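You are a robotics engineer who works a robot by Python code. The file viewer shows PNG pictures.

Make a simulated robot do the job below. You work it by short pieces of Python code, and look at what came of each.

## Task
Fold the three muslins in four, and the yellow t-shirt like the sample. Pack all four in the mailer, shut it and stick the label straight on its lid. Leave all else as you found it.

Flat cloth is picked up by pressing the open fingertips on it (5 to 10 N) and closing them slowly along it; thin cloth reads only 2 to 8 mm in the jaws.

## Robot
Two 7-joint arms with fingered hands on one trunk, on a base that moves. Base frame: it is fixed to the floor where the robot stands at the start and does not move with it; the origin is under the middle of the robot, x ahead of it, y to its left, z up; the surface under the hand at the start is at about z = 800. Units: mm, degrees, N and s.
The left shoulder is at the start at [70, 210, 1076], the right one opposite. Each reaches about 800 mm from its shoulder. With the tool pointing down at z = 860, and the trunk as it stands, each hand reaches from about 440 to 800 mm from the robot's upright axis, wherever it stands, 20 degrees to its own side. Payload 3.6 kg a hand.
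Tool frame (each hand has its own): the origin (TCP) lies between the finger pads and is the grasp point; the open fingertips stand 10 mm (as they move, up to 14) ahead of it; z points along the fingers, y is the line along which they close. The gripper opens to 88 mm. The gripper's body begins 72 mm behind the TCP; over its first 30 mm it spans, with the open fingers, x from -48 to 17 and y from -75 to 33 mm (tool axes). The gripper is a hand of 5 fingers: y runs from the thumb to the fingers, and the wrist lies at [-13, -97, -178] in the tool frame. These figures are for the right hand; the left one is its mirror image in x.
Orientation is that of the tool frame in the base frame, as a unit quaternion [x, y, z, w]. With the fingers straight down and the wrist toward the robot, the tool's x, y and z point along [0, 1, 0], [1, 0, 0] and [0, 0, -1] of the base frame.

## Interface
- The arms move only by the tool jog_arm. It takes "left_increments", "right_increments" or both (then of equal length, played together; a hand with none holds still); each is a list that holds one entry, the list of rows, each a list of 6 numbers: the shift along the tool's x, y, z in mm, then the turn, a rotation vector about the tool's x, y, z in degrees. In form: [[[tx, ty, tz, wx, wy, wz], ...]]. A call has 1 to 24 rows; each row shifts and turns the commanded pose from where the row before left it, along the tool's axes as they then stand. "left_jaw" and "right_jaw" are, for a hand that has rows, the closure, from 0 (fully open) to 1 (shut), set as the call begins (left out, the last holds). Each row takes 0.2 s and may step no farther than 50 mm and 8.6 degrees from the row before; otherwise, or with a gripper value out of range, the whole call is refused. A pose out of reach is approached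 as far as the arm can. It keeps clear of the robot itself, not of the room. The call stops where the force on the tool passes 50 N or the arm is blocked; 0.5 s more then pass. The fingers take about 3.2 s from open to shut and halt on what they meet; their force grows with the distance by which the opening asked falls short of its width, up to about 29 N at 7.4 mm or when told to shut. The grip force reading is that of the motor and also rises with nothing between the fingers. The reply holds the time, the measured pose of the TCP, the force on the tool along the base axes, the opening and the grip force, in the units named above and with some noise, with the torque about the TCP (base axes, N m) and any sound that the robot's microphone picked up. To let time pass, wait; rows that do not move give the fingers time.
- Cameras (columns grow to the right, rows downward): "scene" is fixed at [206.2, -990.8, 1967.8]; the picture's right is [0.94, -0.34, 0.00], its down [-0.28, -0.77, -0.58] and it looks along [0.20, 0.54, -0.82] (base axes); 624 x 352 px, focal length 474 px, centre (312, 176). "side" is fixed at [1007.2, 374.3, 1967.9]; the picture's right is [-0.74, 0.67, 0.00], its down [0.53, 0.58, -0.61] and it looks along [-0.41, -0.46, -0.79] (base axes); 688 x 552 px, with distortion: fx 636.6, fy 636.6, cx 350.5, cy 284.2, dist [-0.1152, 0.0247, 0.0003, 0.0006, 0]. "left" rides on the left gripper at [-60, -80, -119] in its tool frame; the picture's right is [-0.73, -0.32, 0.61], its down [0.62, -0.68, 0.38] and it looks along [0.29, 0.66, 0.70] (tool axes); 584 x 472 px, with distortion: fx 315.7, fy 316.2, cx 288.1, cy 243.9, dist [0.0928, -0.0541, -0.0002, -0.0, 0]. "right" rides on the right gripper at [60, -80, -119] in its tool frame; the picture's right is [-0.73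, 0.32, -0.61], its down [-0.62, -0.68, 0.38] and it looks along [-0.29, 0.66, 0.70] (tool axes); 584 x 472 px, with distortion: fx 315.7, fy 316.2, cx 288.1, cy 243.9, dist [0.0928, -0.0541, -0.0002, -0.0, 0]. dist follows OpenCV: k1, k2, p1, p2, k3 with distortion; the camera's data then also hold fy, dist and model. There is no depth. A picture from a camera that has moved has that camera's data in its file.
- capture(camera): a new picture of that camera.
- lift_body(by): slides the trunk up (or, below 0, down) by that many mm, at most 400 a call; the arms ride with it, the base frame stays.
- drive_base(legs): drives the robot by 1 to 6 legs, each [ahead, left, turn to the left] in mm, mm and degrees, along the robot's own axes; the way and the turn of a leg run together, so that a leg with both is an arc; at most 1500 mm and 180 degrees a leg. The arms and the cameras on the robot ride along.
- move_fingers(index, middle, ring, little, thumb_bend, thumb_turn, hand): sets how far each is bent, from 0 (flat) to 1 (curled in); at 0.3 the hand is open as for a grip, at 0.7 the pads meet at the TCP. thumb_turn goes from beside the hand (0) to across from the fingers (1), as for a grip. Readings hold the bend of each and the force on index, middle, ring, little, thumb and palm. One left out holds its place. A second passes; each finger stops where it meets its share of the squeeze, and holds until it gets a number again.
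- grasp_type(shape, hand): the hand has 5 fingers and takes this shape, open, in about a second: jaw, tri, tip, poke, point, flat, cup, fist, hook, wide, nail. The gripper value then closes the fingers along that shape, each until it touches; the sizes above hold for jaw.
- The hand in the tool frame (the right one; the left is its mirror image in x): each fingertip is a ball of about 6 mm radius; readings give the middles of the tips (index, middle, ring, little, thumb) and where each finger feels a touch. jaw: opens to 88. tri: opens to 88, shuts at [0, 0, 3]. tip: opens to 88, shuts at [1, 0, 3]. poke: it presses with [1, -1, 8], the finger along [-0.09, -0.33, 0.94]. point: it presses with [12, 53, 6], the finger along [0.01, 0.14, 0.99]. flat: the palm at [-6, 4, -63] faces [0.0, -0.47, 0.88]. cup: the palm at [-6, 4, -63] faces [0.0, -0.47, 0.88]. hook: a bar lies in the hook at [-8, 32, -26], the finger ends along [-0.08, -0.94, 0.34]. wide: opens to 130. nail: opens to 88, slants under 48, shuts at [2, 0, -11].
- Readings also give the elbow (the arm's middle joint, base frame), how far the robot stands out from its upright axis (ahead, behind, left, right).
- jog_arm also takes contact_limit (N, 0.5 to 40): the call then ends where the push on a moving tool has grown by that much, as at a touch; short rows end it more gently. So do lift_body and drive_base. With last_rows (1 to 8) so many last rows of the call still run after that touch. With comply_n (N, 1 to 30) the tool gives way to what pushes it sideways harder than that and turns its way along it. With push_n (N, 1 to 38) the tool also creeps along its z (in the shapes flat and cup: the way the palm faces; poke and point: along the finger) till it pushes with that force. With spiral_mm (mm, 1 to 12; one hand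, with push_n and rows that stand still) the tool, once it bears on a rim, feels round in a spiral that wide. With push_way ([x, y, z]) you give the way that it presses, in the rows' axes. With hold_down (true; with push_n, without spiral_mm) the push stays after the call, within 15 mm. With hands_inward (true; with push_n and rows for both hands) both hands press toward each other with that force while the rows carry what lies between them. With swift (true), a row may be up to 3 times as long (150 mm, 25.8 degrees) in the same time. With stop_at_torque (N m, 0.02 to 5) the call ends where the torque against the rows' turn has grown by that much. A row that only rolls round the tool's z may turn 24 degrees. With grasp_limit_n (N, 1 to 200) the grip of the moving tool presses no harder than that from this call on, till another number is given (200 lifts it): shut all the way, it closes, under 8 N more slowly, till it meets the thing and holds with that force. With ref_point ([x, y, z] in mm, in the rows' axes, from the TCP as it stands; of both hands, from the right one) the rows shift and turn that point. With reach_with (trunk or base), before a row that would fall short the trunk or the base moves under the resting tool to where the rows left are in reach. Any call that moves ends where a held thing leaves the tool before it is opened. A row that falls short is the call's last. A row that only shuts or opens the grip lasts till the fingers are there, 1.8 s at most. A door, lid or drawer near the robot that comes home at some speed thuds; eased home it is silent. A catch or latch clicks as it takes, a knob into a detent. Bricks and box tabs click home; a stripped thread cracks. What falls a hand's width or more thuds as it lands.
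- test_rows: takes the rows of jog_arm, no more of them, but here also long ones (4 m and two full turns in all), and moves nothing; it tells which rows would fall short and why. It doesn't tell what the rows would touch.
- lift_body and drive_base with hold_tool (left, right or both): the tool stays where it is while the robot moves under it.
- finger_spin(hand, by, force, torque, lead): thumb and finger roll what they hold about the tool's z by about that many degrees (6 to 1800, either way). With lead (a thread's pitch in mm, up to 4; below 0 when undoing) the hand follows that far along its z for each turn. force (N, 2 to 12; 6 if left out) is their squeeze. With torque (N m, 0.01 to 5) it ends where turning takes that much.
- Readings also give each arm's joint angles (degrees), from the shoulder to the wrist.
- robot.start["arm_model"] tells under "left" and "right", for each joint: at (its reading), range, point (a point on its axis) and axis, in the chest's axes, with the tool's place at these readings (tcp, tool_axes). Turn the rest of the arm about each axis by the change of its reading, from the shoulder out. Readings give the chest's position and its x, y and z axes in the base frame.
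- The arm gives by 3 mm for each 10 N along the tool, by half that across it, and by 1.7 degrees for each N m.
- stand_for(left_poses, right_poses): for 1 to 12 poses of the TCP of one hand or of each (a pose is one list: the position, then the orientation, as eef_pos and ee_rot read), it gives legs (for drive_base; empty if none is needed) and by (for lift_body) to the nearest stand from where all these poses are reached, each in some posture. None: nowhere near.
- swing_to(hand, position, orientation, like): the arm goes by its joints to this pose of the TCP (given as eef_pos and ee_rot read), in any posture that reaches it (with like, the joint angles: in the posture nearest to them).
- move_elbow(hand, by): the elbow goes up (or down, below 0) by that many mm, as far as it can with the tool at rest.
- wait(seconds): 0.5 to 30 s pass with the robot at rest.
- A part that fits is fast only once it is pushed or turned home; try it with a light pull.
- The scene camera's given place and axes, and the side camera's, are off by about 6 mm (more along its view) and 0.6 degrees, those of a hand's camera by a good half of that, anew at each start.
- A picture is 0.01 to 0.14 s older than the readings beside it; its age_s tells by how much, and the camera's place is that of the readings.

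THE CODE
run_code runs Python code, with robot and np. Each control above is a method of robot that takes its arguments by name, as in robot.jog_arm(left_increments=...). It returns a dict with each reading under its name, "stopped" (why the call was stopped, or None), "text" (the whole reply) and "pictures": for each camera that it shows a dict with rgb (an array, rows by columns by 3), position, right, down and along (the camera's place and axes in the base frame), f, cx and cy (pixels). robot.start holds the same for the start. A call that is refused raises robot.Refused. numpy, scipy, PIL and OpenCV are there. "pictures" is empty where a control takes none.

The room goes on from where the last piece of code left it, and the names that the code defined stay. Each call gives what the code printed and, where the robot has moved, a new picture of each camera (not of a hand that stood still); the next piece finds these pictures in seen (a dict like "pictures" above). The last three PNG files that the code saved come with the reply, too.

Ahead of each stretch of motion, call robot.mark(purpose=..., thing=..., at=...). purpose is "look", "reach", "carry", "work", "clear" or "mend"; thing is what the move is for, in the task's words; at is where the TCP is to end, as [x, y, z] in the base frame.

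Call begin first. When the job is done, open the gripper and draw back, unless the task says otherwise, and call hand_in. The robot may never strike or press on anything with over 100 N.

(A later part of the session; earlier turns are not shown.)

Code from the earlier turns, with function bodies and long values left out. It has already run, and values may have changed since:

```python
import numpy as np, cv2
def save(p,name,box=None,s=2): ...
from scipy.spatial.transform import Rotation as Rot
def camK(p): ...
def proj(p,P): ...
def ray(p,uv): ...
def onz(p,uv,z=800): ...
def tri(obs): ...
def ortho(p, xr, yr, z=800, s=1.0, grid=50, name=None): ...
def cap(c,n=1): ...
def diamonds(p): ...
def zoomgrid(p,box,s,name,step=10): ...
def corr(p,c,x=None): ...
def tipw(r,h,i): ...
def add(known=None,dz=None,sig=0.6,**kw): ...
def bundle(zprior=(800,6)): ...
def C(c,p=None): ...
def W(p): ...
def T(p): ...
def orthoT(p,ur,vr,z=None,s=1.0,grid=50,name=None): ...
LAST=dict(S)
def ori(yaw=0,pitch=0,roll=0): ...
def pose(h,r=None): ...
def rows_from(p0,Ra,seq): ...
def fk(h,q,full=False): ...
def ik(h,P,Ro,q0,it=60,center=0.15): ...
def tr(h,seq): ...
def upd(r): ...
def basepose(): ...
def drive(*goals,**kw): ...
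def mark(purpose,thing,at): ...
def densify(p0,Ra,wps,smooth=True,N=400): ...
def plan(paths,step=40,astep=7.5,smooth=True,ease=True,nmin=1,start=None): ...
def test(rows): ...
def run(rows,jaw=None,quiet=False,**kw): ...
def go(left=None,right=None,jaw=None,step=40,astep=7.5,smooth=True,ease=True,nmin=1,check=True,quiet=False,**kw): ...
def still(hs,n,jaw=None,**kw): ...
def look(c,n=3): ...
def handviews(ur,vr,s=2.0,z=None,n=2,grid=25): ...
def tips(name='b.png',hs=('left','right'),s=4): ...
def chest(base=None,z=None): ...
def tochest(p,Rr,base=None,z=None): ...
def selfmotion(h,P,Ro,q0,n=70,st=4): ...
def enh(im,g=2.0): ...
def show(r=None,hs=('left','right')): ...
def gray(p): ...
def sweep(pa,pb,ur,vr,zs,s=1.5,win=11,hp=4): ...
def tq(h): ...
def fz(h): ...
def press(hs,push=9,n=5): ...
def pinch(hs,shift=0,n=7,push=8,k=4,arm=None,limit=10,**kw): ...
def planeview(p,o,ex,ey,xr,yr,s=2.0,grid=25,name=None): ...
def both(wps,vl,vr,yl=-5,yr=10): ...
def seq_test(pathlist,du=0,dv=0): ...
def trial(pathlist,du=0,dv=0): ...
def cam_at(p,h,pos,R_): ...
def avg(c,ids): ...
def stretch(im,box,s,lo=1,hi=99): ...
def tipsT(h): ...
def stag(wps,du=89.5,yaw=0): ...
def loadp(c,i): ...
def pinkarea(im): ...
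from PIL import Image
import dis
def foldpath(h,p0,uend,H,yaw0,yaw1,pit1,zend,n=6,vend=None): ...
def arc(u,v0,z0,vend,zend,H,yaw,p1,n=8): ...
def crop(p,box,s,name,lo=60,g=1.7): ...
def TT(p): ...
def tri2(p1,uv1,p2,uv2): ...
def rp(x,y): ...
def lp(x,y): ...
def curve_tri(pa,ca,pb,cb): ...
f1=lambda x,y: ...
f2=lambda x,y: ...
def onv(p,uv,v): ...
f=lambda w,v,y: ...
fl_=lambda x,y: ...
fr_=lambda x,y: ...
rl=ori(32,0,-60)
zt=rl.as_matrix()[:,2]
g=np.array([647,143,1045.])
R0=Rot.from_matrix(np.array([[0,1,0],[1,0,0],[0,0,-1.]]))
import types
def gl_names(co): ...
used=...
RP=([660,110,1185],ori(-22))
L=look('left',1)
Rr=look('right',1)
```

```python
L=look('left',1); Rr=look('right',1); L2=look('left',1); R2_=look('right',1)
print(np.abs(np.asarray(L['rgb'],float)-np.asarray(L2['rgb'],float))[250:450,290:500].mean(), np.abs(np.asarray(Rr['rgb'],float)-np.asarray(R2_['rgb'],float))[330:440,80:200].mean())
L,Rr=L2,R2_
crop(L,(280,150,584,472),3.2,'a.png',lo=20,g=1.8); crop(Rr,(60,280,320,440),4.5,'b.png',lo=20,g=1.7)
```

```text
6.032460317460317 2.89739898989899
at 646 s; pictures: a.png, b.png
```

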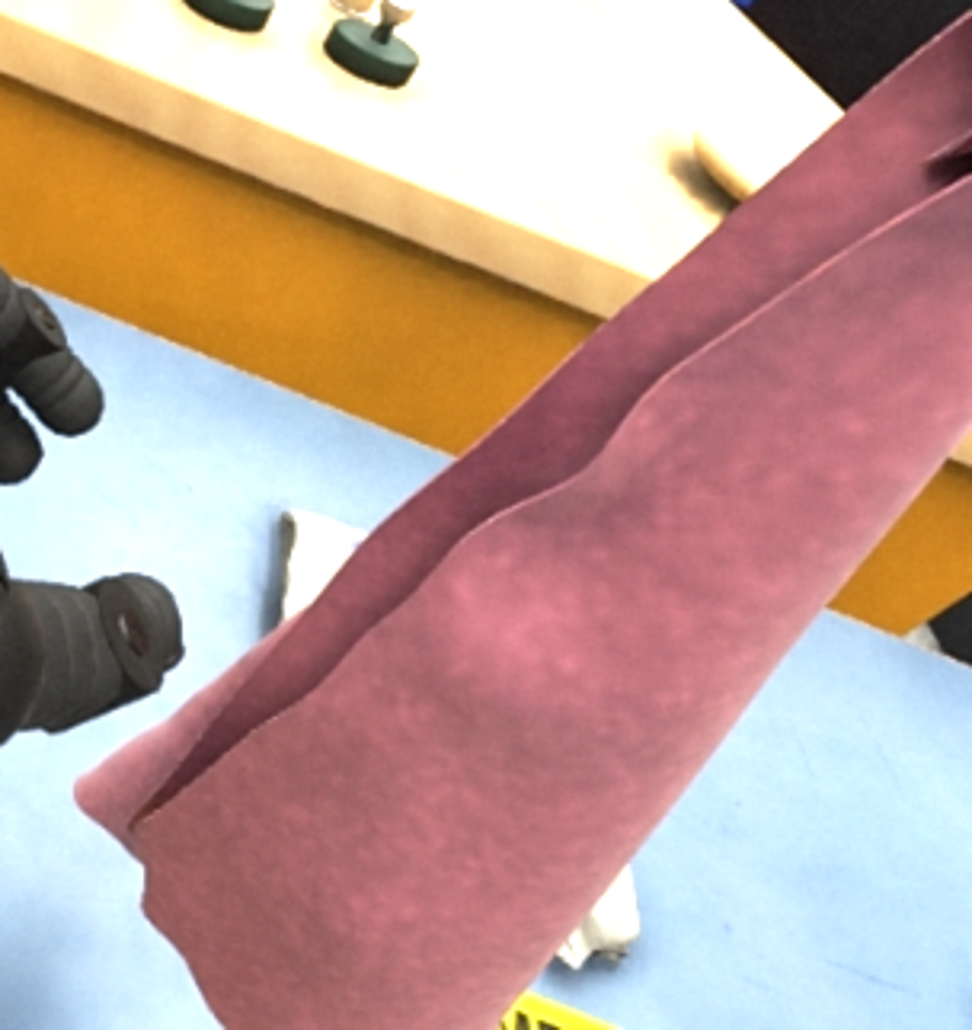

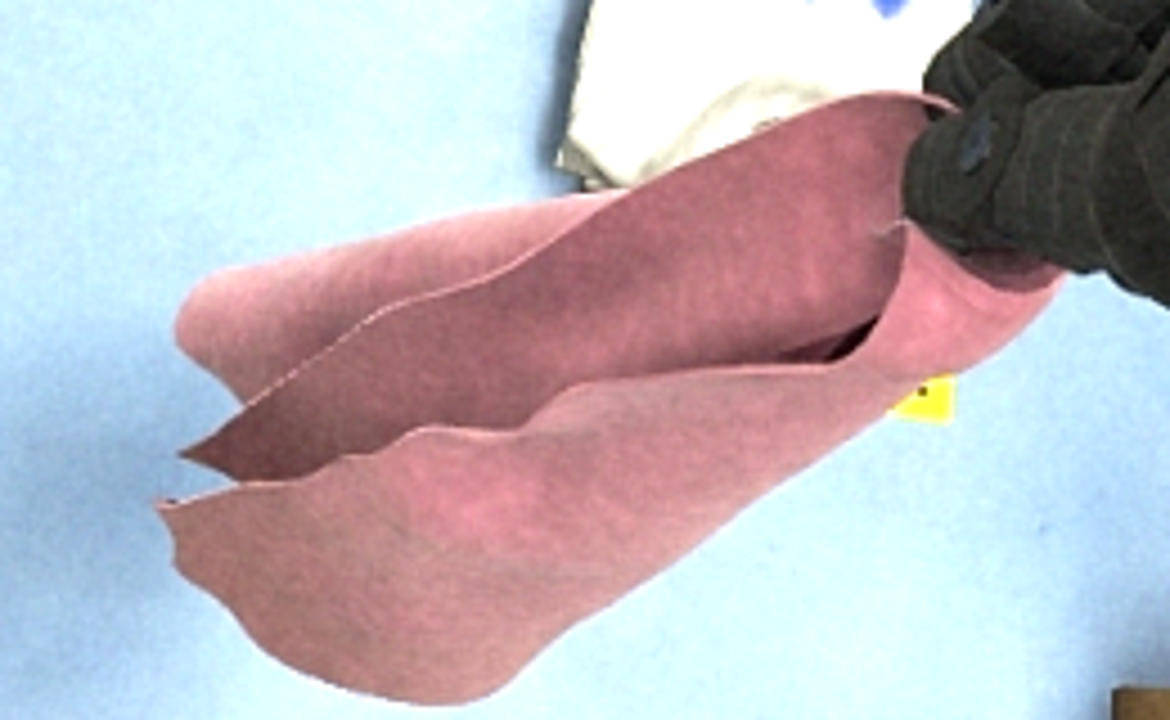

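```python
fl_=lambda x,y:(280+x/3.2-.5,150+y/3.2-.5)
for p,q in [((132,828),(157,503)),((468,535),(425,428)),((585,470),(520,430)),((662,378),(580,385))]: print('R2 edge',tri2(L,fl_(*p),Rr,fr_(*q)))
e1R=[fr_(*q) for q in [(178,455),(250,402),(320,355),(385,308),(440,292),(505,268),(620,198),(740,138),(840,98)]]
e1L=[fl_(*q) for q in [(160,792),(210,722),(270,655),(375,530),(460,458),(600,325),(730,213)]]
curve_tri(L,e1L,Rr,e1R)
print(LAST['left_fingertips'])
```

```text
R2 edge (array([634.4, 142.3, 972. ]), 1.2)
R2 edge (array([ 635.9,  131.9, 1089.4]), 0.4)
R2 edge (array([ 634. ,  127. , 1111.1]), 0.8)
R2 edge (array([ 637. ,  127. , 1128.4]), 0.5)
(array([647.4, 135.7, 968.7]), 0.1)
(array([ 647.8,  137.3, 1000.8]), 0.1)
(array([ 651.6,  134.7, 1024.8]), 0.1)
(array([ 654.9,  133.4, 1066. ]), 0.0)
(array([ 654.6,  130.6, 1089.7]), 0.0)
(array([ 658.1,  126.3, 1122.1]), 0.1)
(array([ 662.5,  120.6, 1145. ]), 0.1)
[[-4.5, 18.6, 2.9], [8.7, 18.2, 3.3], [21.8, 18.7, 0.3], [35.1, 20.0, -10.6], [0.4, -19.0, 2.0]]
at 646 s; pictures: none, as the robot has not moved
```

```python
rl=ori(16,0,-60); zt=rl.as_matrix()[:,2]
g=np.array([657,123.5,1041.])
go(left=[(g-42*zt,rl)],jaw={'left':0.83},step=12,astep=4)
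L=look('left',1); Rr=look('right',1)
crop(L,(220,180,480,440),3.8,'a.png',lo=20,g=1.8); crop(Rr,(20,260,320,460),4,'b.png',lo=20,g=1.7)
```

```text
t 652.1 stopped: None base [95.0, 197.1, -0.5]
  left [ 647.2  158.  1061.9] ypr [ 16.1   0.1 -60. ] F [-2.9 -0.6  1.3] tq(tool) [-0.39  0.2  -0.06] gap 14.3 gf 0.2 ff [0.1, 0.1, 0.1, 0.1, 0.1, 0.0] q [112, 36, -103, 117, 42, -46, 148]
at 652 s; pictures: scene, left, side, a.png, b.png
```

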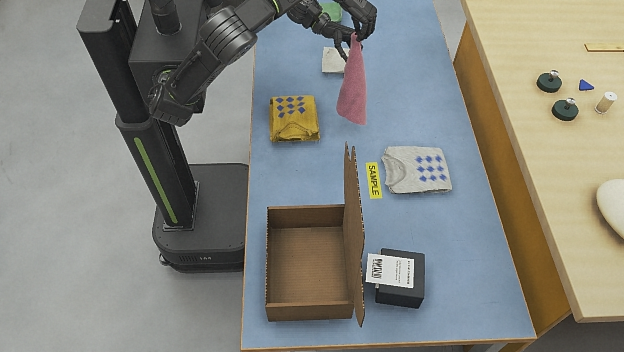

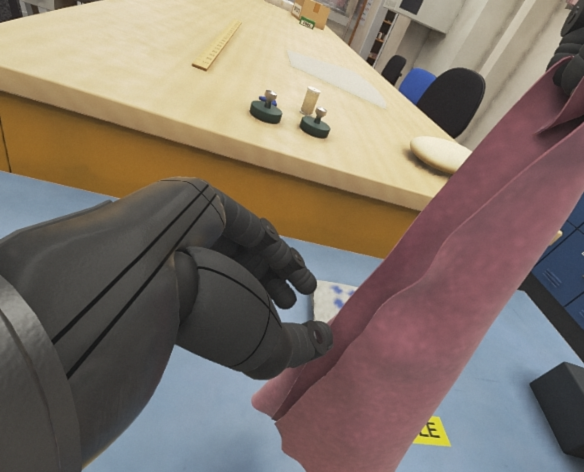

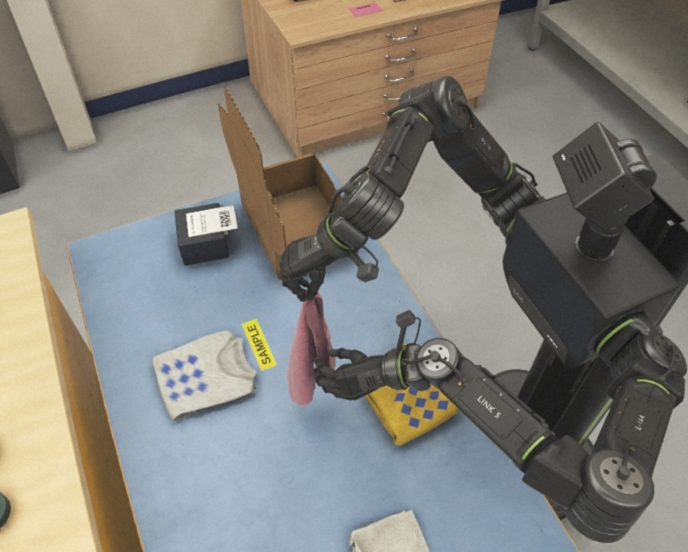

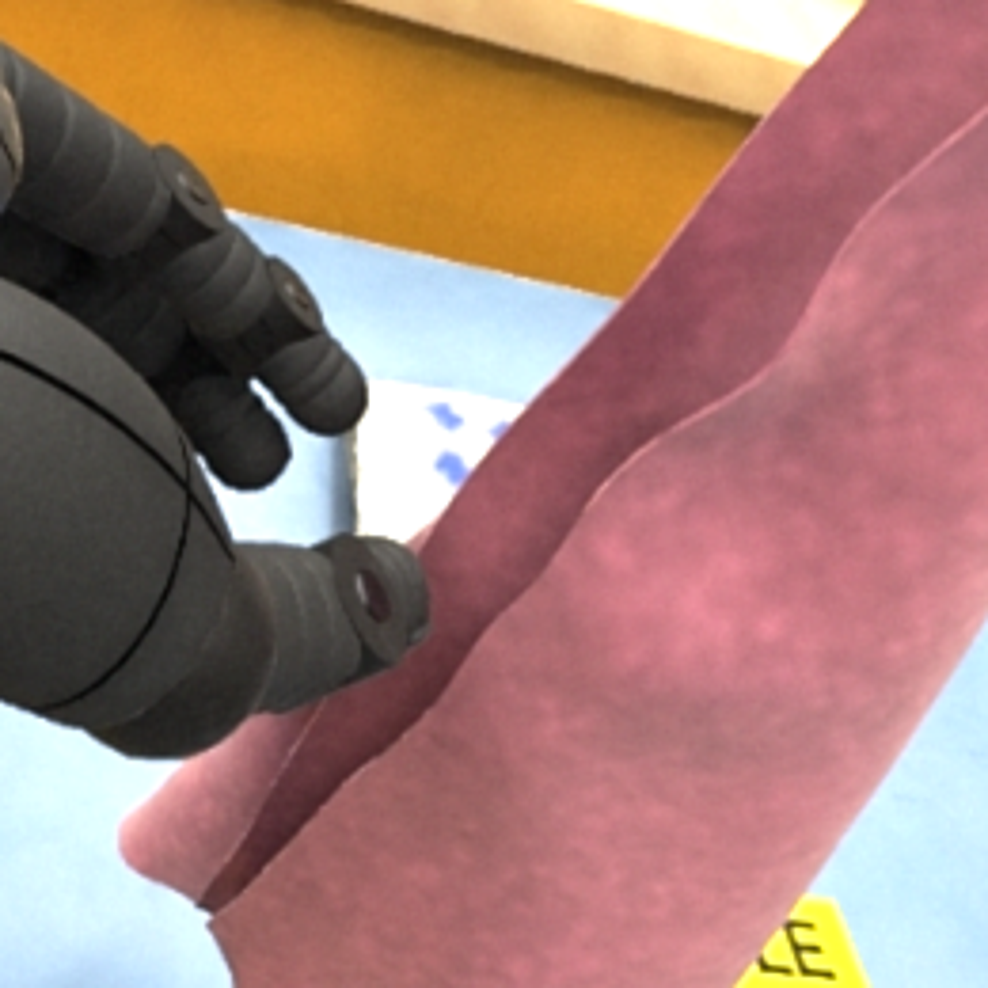

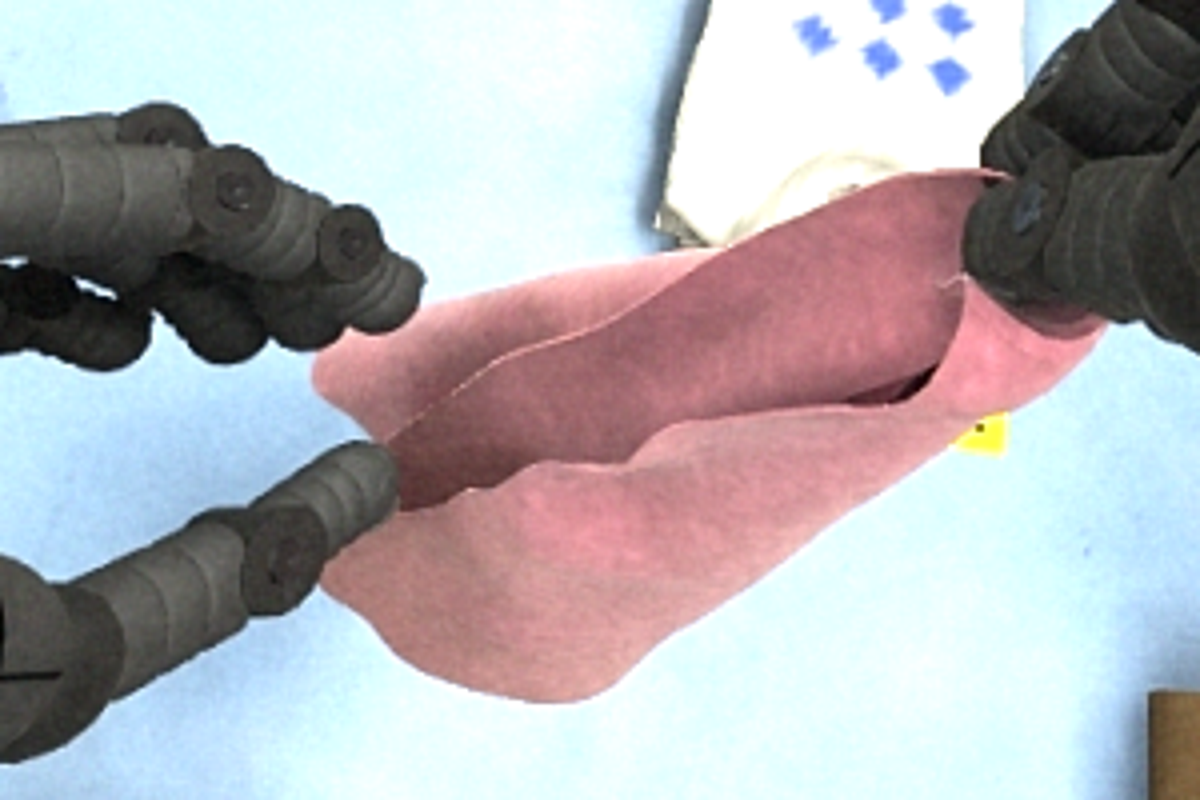

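```python
go(left=[([654,139,1050],rl),([658,124,1040],rl),([657,125,1010],rl),([654,125,974],rl)],step=9,astep=4)
L=look('left',1); Rr=look('right',1)
crop(L,(220,180,480,440),3.8,'a.png',lo=20,g=1.8); crop(Rr,(20,260,320,460),4,'b.png',lo=20,g=1.7)
```

```text
t 659.5 stopped: None base [95.0, 197.1, -0.5]
  left [654.  124.7 973.9] ypr [ 16.2   0.1 -60.1] F [-2.6  0.   1.4] tq(tool) [-0.31  0.21 -0.06] gap 14.3 gf 0.0 ff [0.1, 0.1, 0.0, 0.0, 0.1, 0.0] q [94, 30, -98, 114, 24, -51, 151]
at 660 s; pictures: scene, left, side, a.png, b.png
```

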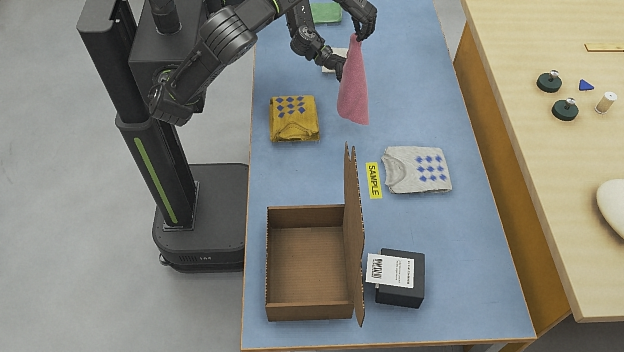

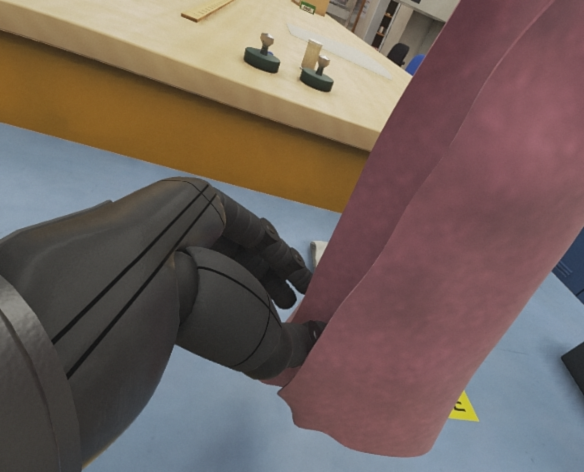

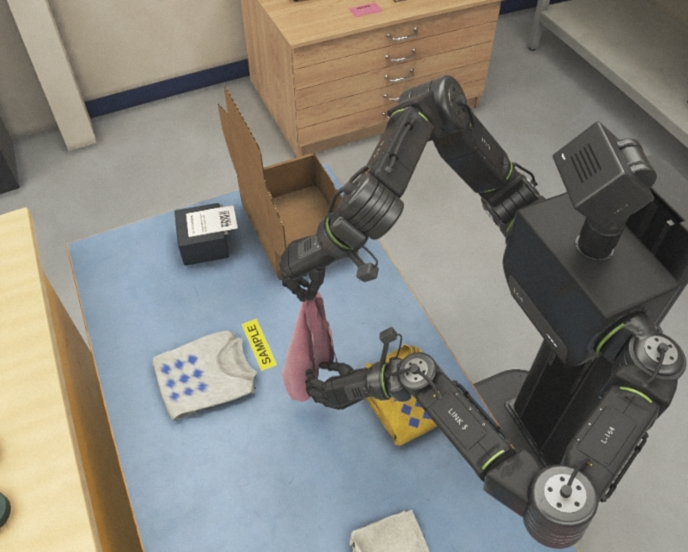

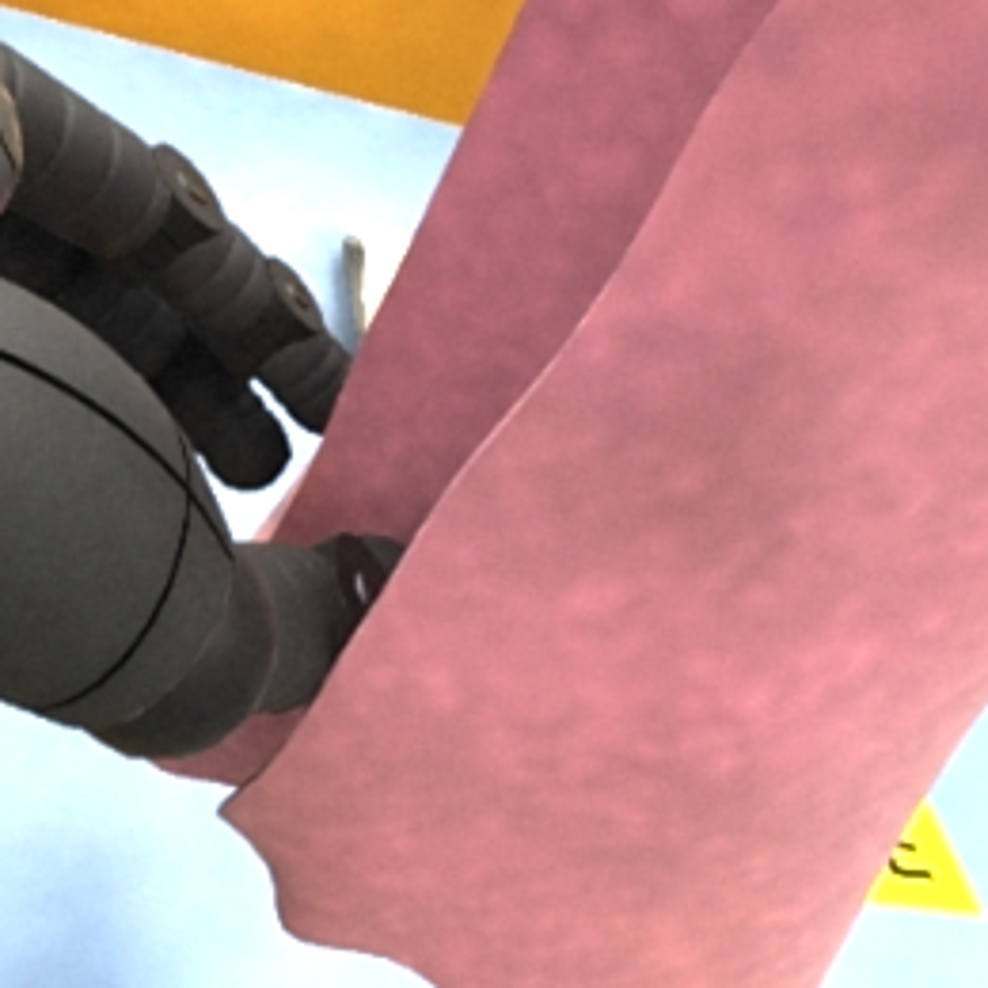

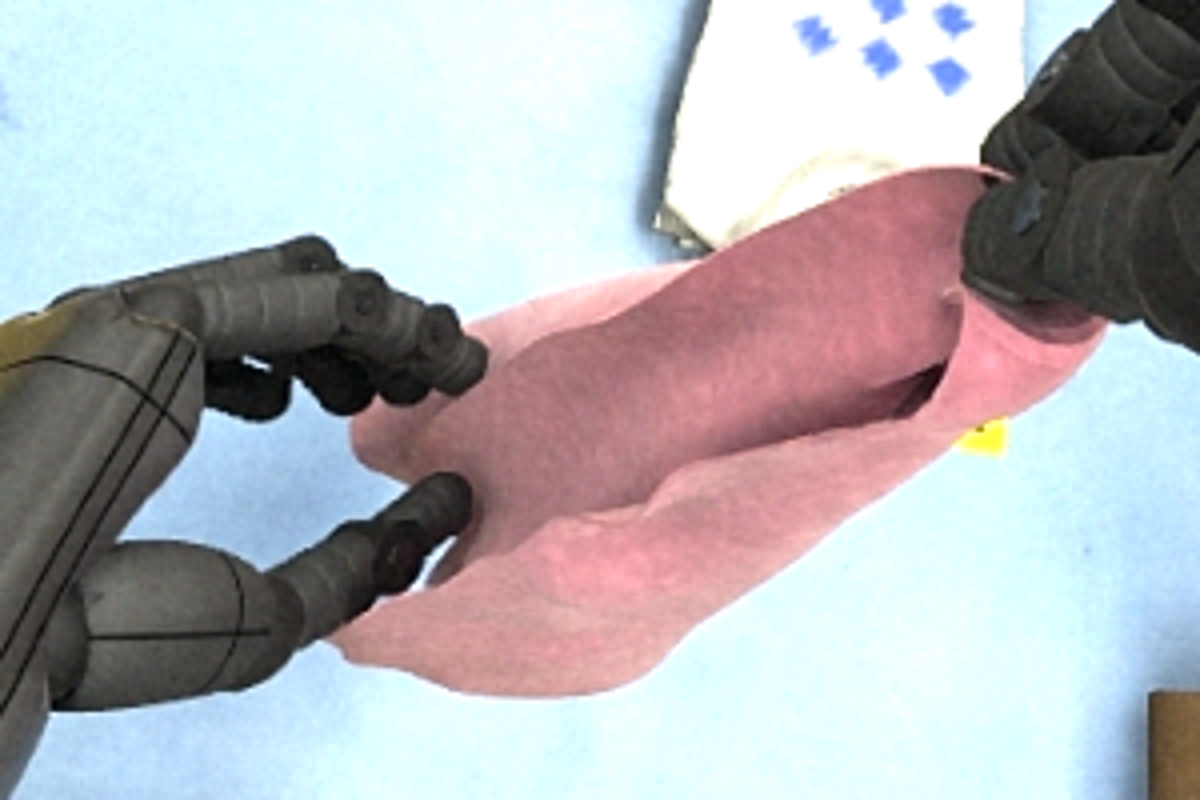

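```python
L=look('left',2); Rr=look('right',3); sd=look('side',3)
im=np.asarray(Rr['rgb'])[320:430,90:220].astype(float)
gm=im.mean(2); gm=np.clip((gm-np.percentile(gm[im[...,0]>im[...,2]+15],2))*6,0,255).astype(np.uint8)
Image.fromarray(gm).resize((130*8,110*8),Image.BICUBIC).save('a.png')
crop(sd,(280,320,360,410),10,'b.png',lo=20,g=1.7)
p,r=pose('left'); print([(p+r.apply(t)).round(1) for t in LAST['left_fingertips']])
print([np.round(proj(Rr,W(p+r.apply(t))),1) for t in LAST['left_fingertips']])
```

```text
[array([667.8, 122. , 976.6]), array([665.6, 130.1, 965.1]), array([664.7, 139.7, 953.8]), array([662. , 154.9, 947.6]), array([640.8, 117.6, 972.4])]
[array([132.8, 350.8]), array([119.2, 354.2]), array([104.2, 355.8]), array([ 82.9, 357.9]), array([127.9, 384.7])]
at 665 s; pictures: a.png, b.png
```

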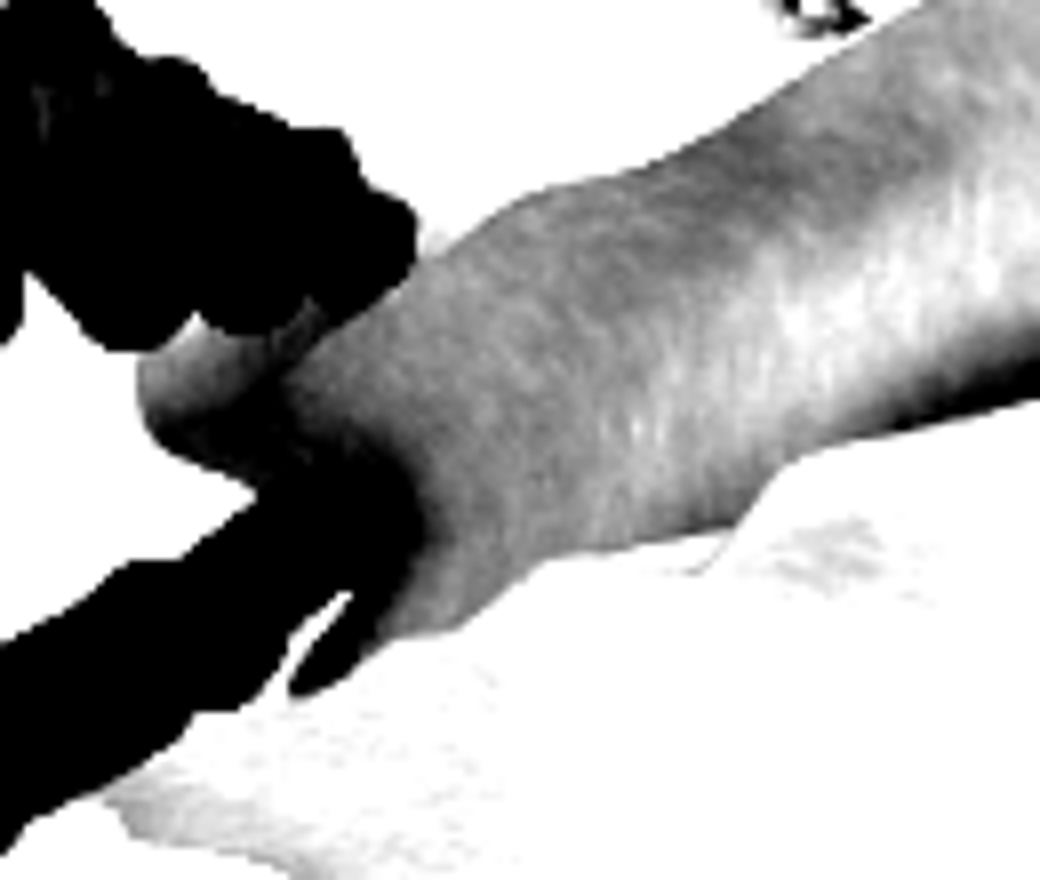

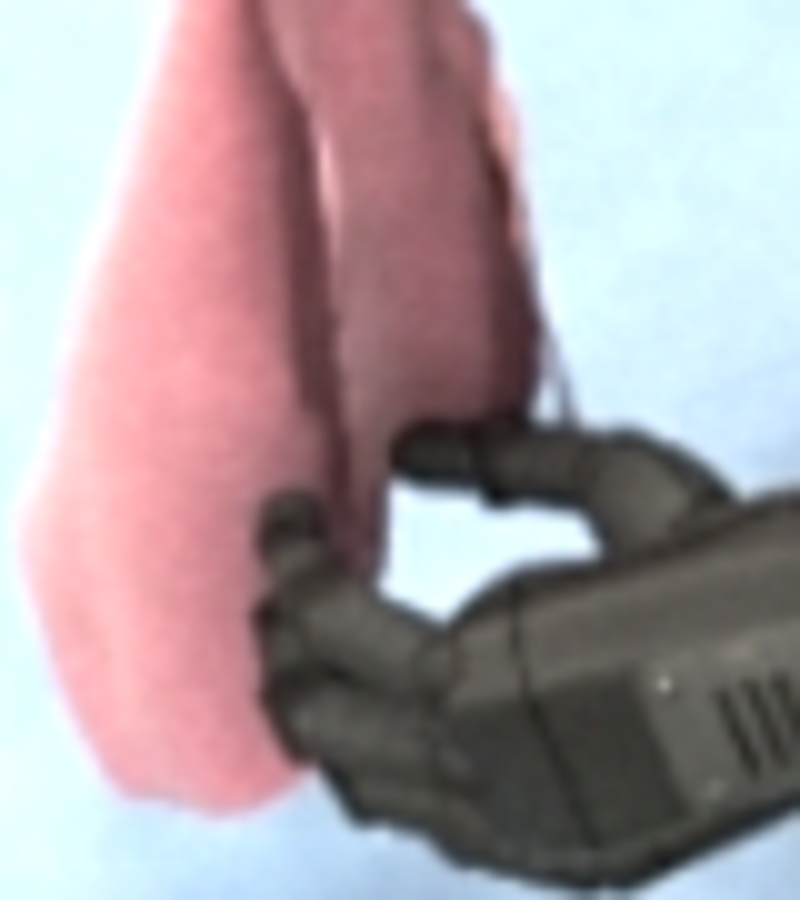

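```python
go(left=[([646,128,977],ori(6,0,-60)),([644,118,977],ori(-6,0,-60))],step=5,astep=4,quiet=True)
L=look('left',1); Rr=look('right',1); sd=look('side',2)
crop(L,(220,180,480,440),3.8,'a.png',lo=20,g=1.8); crop(Rr,(20,260,320,460),4,'b.png',lo=20,g=1.7); crop(sd,(280,320,360,410),10,'c.png',lo=20,g=1.7)
```

```text
at 672 s; pictures: scene, left, side, a.png, b.png, c.png
```

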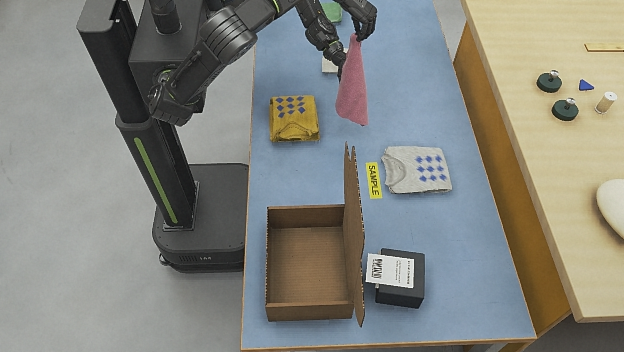

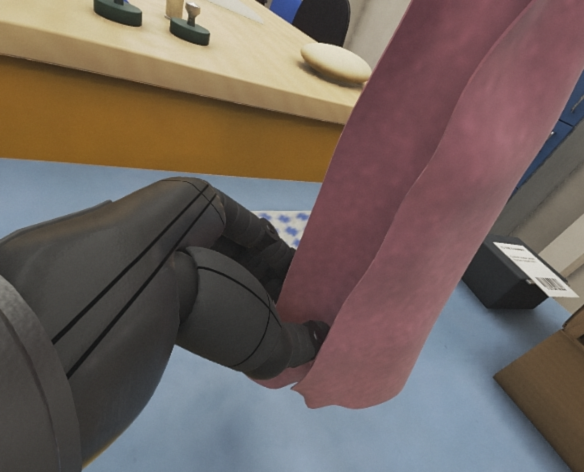

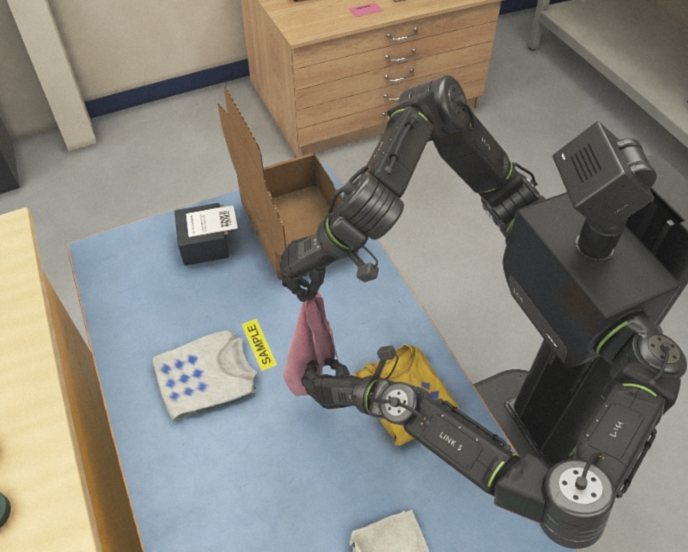

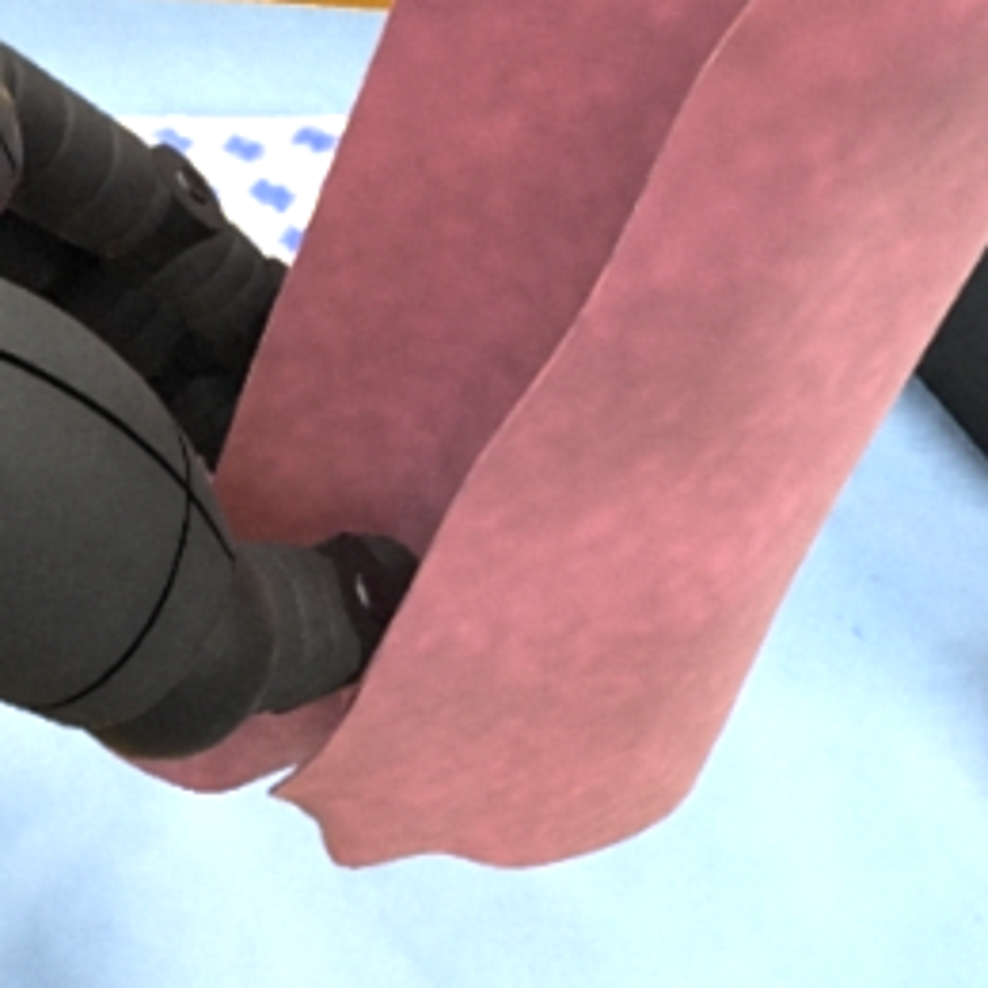

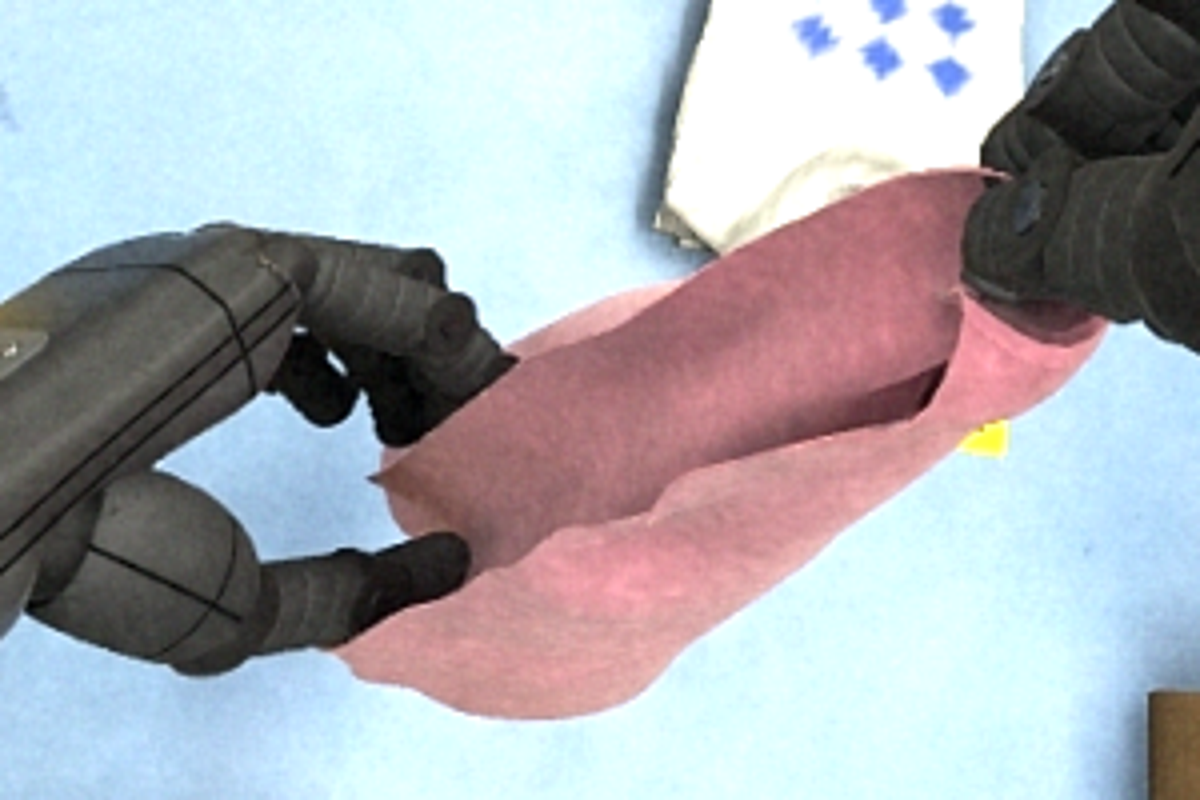

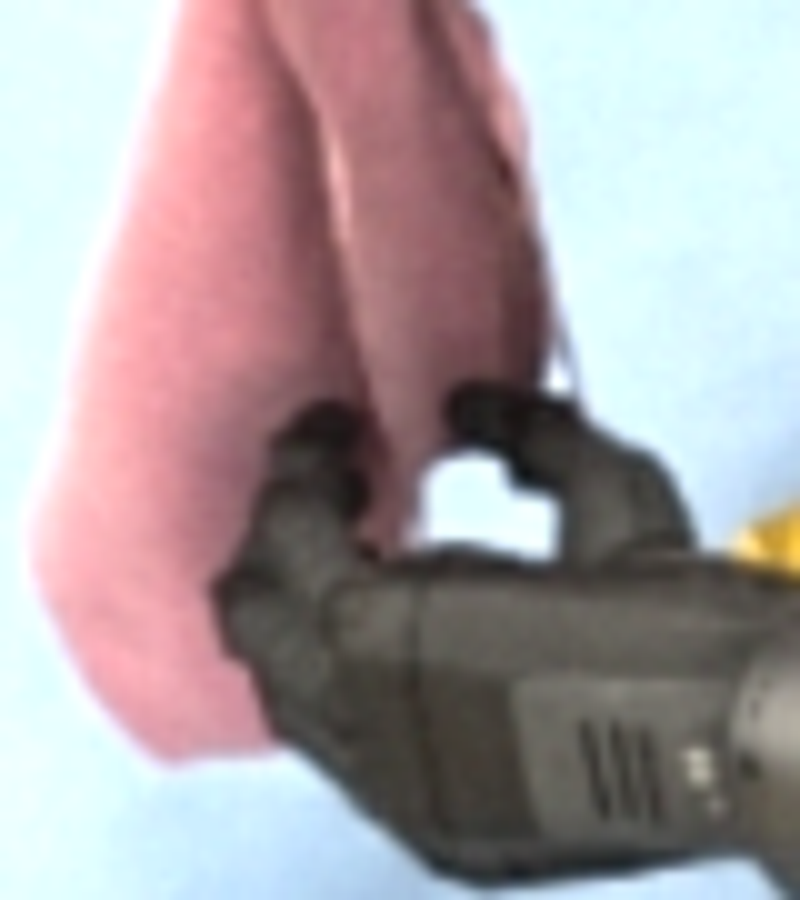

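```python
import inspect
mark('reach','pink muslin',[644,118,977])
r=still(['left'],9,jaw=1,grasp_limit_n=13)
show()
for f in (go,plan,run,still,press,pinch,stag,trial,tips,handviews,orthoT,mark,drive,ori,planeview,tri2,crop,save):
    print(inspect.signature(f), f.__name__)
```

```text
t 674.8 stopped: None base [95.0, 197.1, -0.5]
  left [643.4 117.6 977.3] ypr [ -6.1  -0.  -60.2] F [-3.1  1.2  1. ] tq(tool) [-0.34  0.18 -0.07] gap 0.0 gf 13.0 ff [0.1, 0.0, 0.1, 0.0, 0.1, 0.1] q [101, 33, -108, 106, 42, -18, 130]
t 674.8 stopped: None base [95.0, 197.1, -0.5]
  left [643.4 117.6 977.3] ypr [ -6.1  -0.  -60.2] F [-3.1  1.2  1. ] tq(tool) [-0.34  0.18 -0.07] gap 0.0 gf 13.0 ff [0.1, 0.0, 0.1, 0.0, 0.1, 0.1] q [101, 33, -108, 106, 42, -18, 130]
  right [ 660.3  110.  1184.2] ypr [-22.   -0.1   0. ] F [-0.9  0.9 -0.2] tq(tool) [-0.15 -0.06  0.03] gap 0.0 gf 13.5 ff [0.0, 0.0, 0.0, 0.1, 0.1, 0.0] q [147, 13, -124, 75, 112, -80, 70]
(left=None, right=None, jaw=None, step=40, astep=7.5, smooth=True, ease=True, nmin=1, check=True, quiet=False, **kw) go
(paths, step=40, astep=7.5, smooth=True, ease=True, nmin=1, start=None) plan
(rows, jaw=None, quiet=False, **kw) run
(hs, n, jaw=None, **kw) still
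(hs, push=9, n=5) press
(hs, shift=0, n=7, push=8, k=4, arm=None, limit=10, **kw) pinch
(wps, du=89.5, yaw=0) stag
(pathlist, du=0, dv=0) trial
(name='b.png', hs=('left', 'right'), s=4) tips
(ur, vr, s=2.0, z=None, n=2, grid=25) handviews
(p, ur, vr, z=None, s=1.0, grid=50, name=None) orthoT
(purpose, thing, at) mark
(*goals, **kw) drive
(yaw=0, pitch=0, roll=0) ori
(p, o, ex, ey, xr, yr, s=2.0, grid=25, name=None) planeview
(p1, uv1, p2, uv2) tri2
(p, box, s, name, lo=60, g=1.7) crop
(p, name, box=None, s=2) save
at 675 s; pictures: scene, left, side
```

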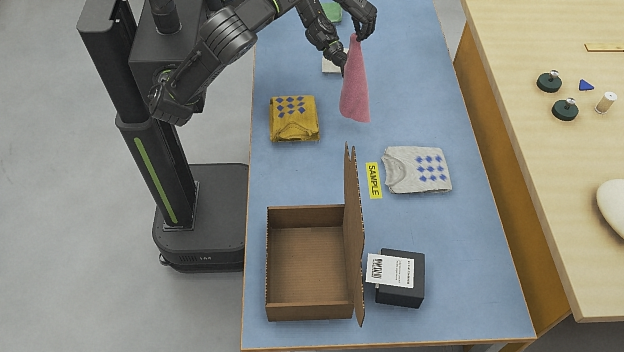

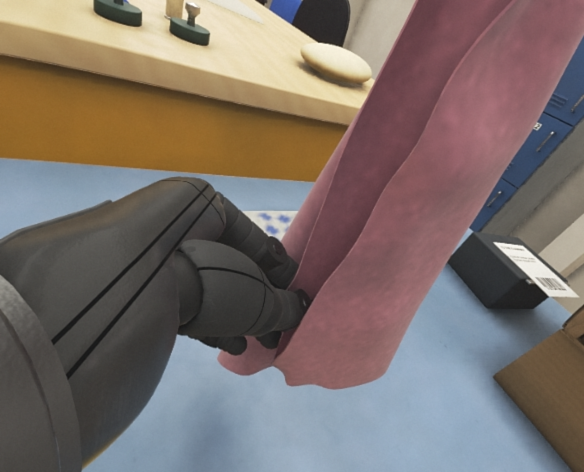

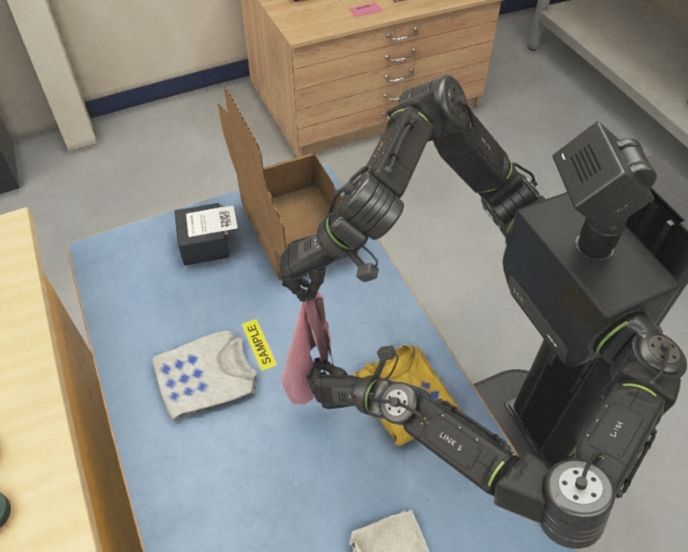

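```python
p=look('left',2)
save(p,'a.png',(190,200,390,420),4)
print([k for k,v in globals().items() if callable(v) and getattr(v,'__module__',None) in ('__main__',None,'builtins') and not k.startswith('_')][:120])
import dis
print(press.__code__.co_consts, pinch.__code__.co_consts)
```

```text
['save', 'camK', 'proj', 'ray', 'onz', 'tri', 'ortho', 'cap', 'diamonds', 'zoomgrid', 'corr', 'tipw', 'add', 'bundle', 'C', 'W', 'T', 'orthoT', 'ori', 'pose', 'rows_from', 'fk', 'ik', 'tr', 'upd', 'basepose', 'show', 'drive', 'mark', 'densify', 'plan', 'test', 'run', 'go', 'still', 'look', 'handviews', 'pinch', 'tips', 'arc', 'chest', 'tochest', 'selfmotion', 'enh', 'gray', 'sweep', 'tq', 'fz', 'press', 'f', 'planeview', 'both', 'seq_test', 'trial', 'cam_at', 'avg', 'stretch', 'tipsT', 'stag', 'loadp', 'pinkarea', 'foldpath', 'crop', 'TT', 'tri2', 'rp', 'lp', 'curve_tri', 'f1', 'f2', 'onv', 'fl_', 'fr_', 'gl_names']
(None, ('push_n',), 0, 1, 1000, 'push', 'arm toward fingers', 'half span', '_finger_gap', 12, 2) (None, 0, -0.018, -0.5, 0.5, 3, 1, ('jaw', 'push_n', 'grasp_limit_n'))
at 675 s; pictures: a.png
```

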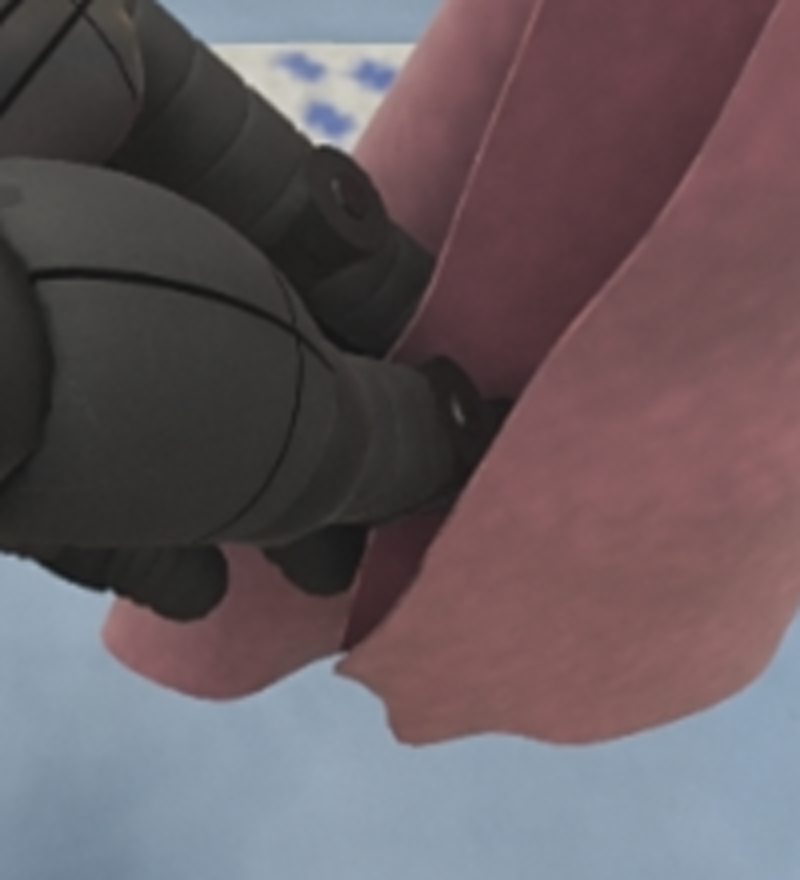

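```python
mark('work','pink muslin',[760,298,1090])
go(left=[((690,230,1015),ori(15,0,-30)),((760,298,1090),ori(-3,10,0))],
   right=[((700,95,1155),ori(10,5,0)),((760,95,1090),ori(40,10,0))],step=30)
```

```text
t 678.3 stopped: None base [95.0, 197.1, -0.5]
  left [ 759.8  295.6 1090.3] ypr [-3.4  9.8  0.7] F [-0.8 -5.7 -0.7] tq(tool) [-0.09  0.06 -0.04] gap 0.0 gf 12.9 ff [0.0, 0.1, 0.1, 0.0, 0.1, 0.0] q [130, 23, -121, 78, 91, -54, 54]
  right [ 760.1   95.6 1090.4] ypr [40.  10.2  0. ] F [-0.9  6.7  1.3] tq(tool) [ 0.05 -0.06  0.11] gap 0.0 gf 13.6 ff [0.0, 0.0, 0.0, 0.0, 0.0, 0.1] q [118, 30, -105, 68, 116, -51, -5]
at 678 s; pictures: scene, right, left, side
```

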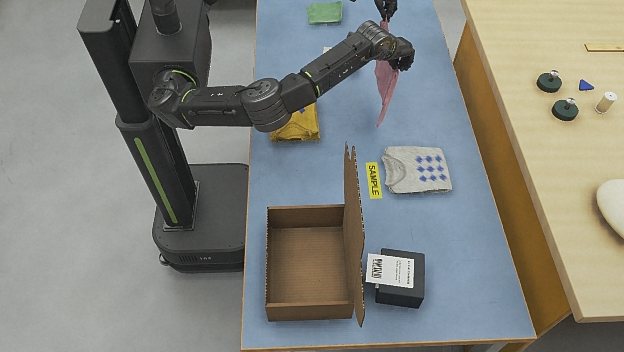

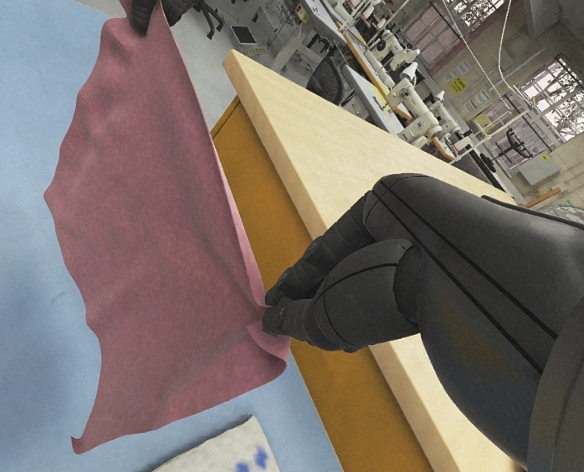

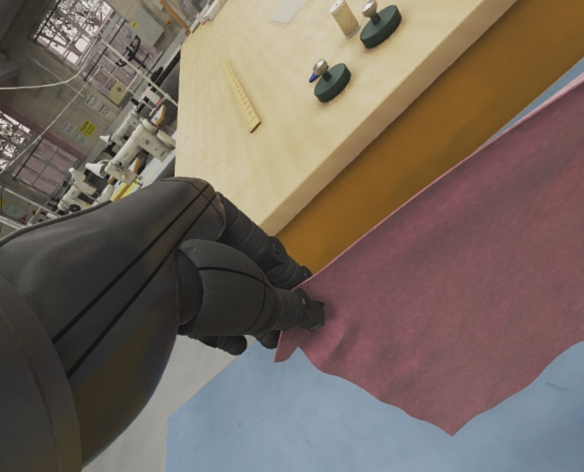

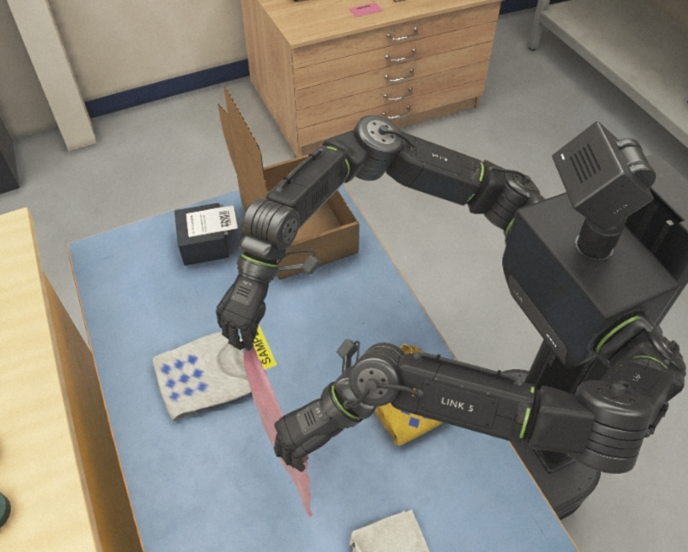

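```python
from PIL import Image
pr=look('right',2); pl=look('left',2)
try:
    a=planeview(pr,(762,0,0),(0,-1,0),(0,0,1),(-380,-20),(800,1130),s=2,grid=25,name='a.png')
    b=planeview(pl,(762,0,0),(0,-1,0),(0,0,1),(-380,-20),(800,1130),s=2,grid=25,name='b.png')
except Exception as e:
    print(e)
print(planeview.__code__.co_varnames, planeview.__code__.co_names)
```

```text
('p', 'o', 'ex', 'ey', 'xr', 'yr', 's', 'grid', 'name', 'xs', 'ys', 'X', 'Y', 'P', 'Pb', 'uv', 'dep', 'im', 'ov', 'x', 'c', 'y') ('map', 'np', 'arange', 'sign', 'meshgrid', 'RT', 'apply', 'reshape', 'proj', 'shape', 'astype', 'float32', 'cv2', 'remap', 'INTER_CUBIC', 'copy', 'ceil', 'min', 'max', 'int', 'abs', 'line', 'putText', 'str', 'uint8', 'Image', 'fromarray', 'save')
at 680 s; pictures: a.png, b.png
```

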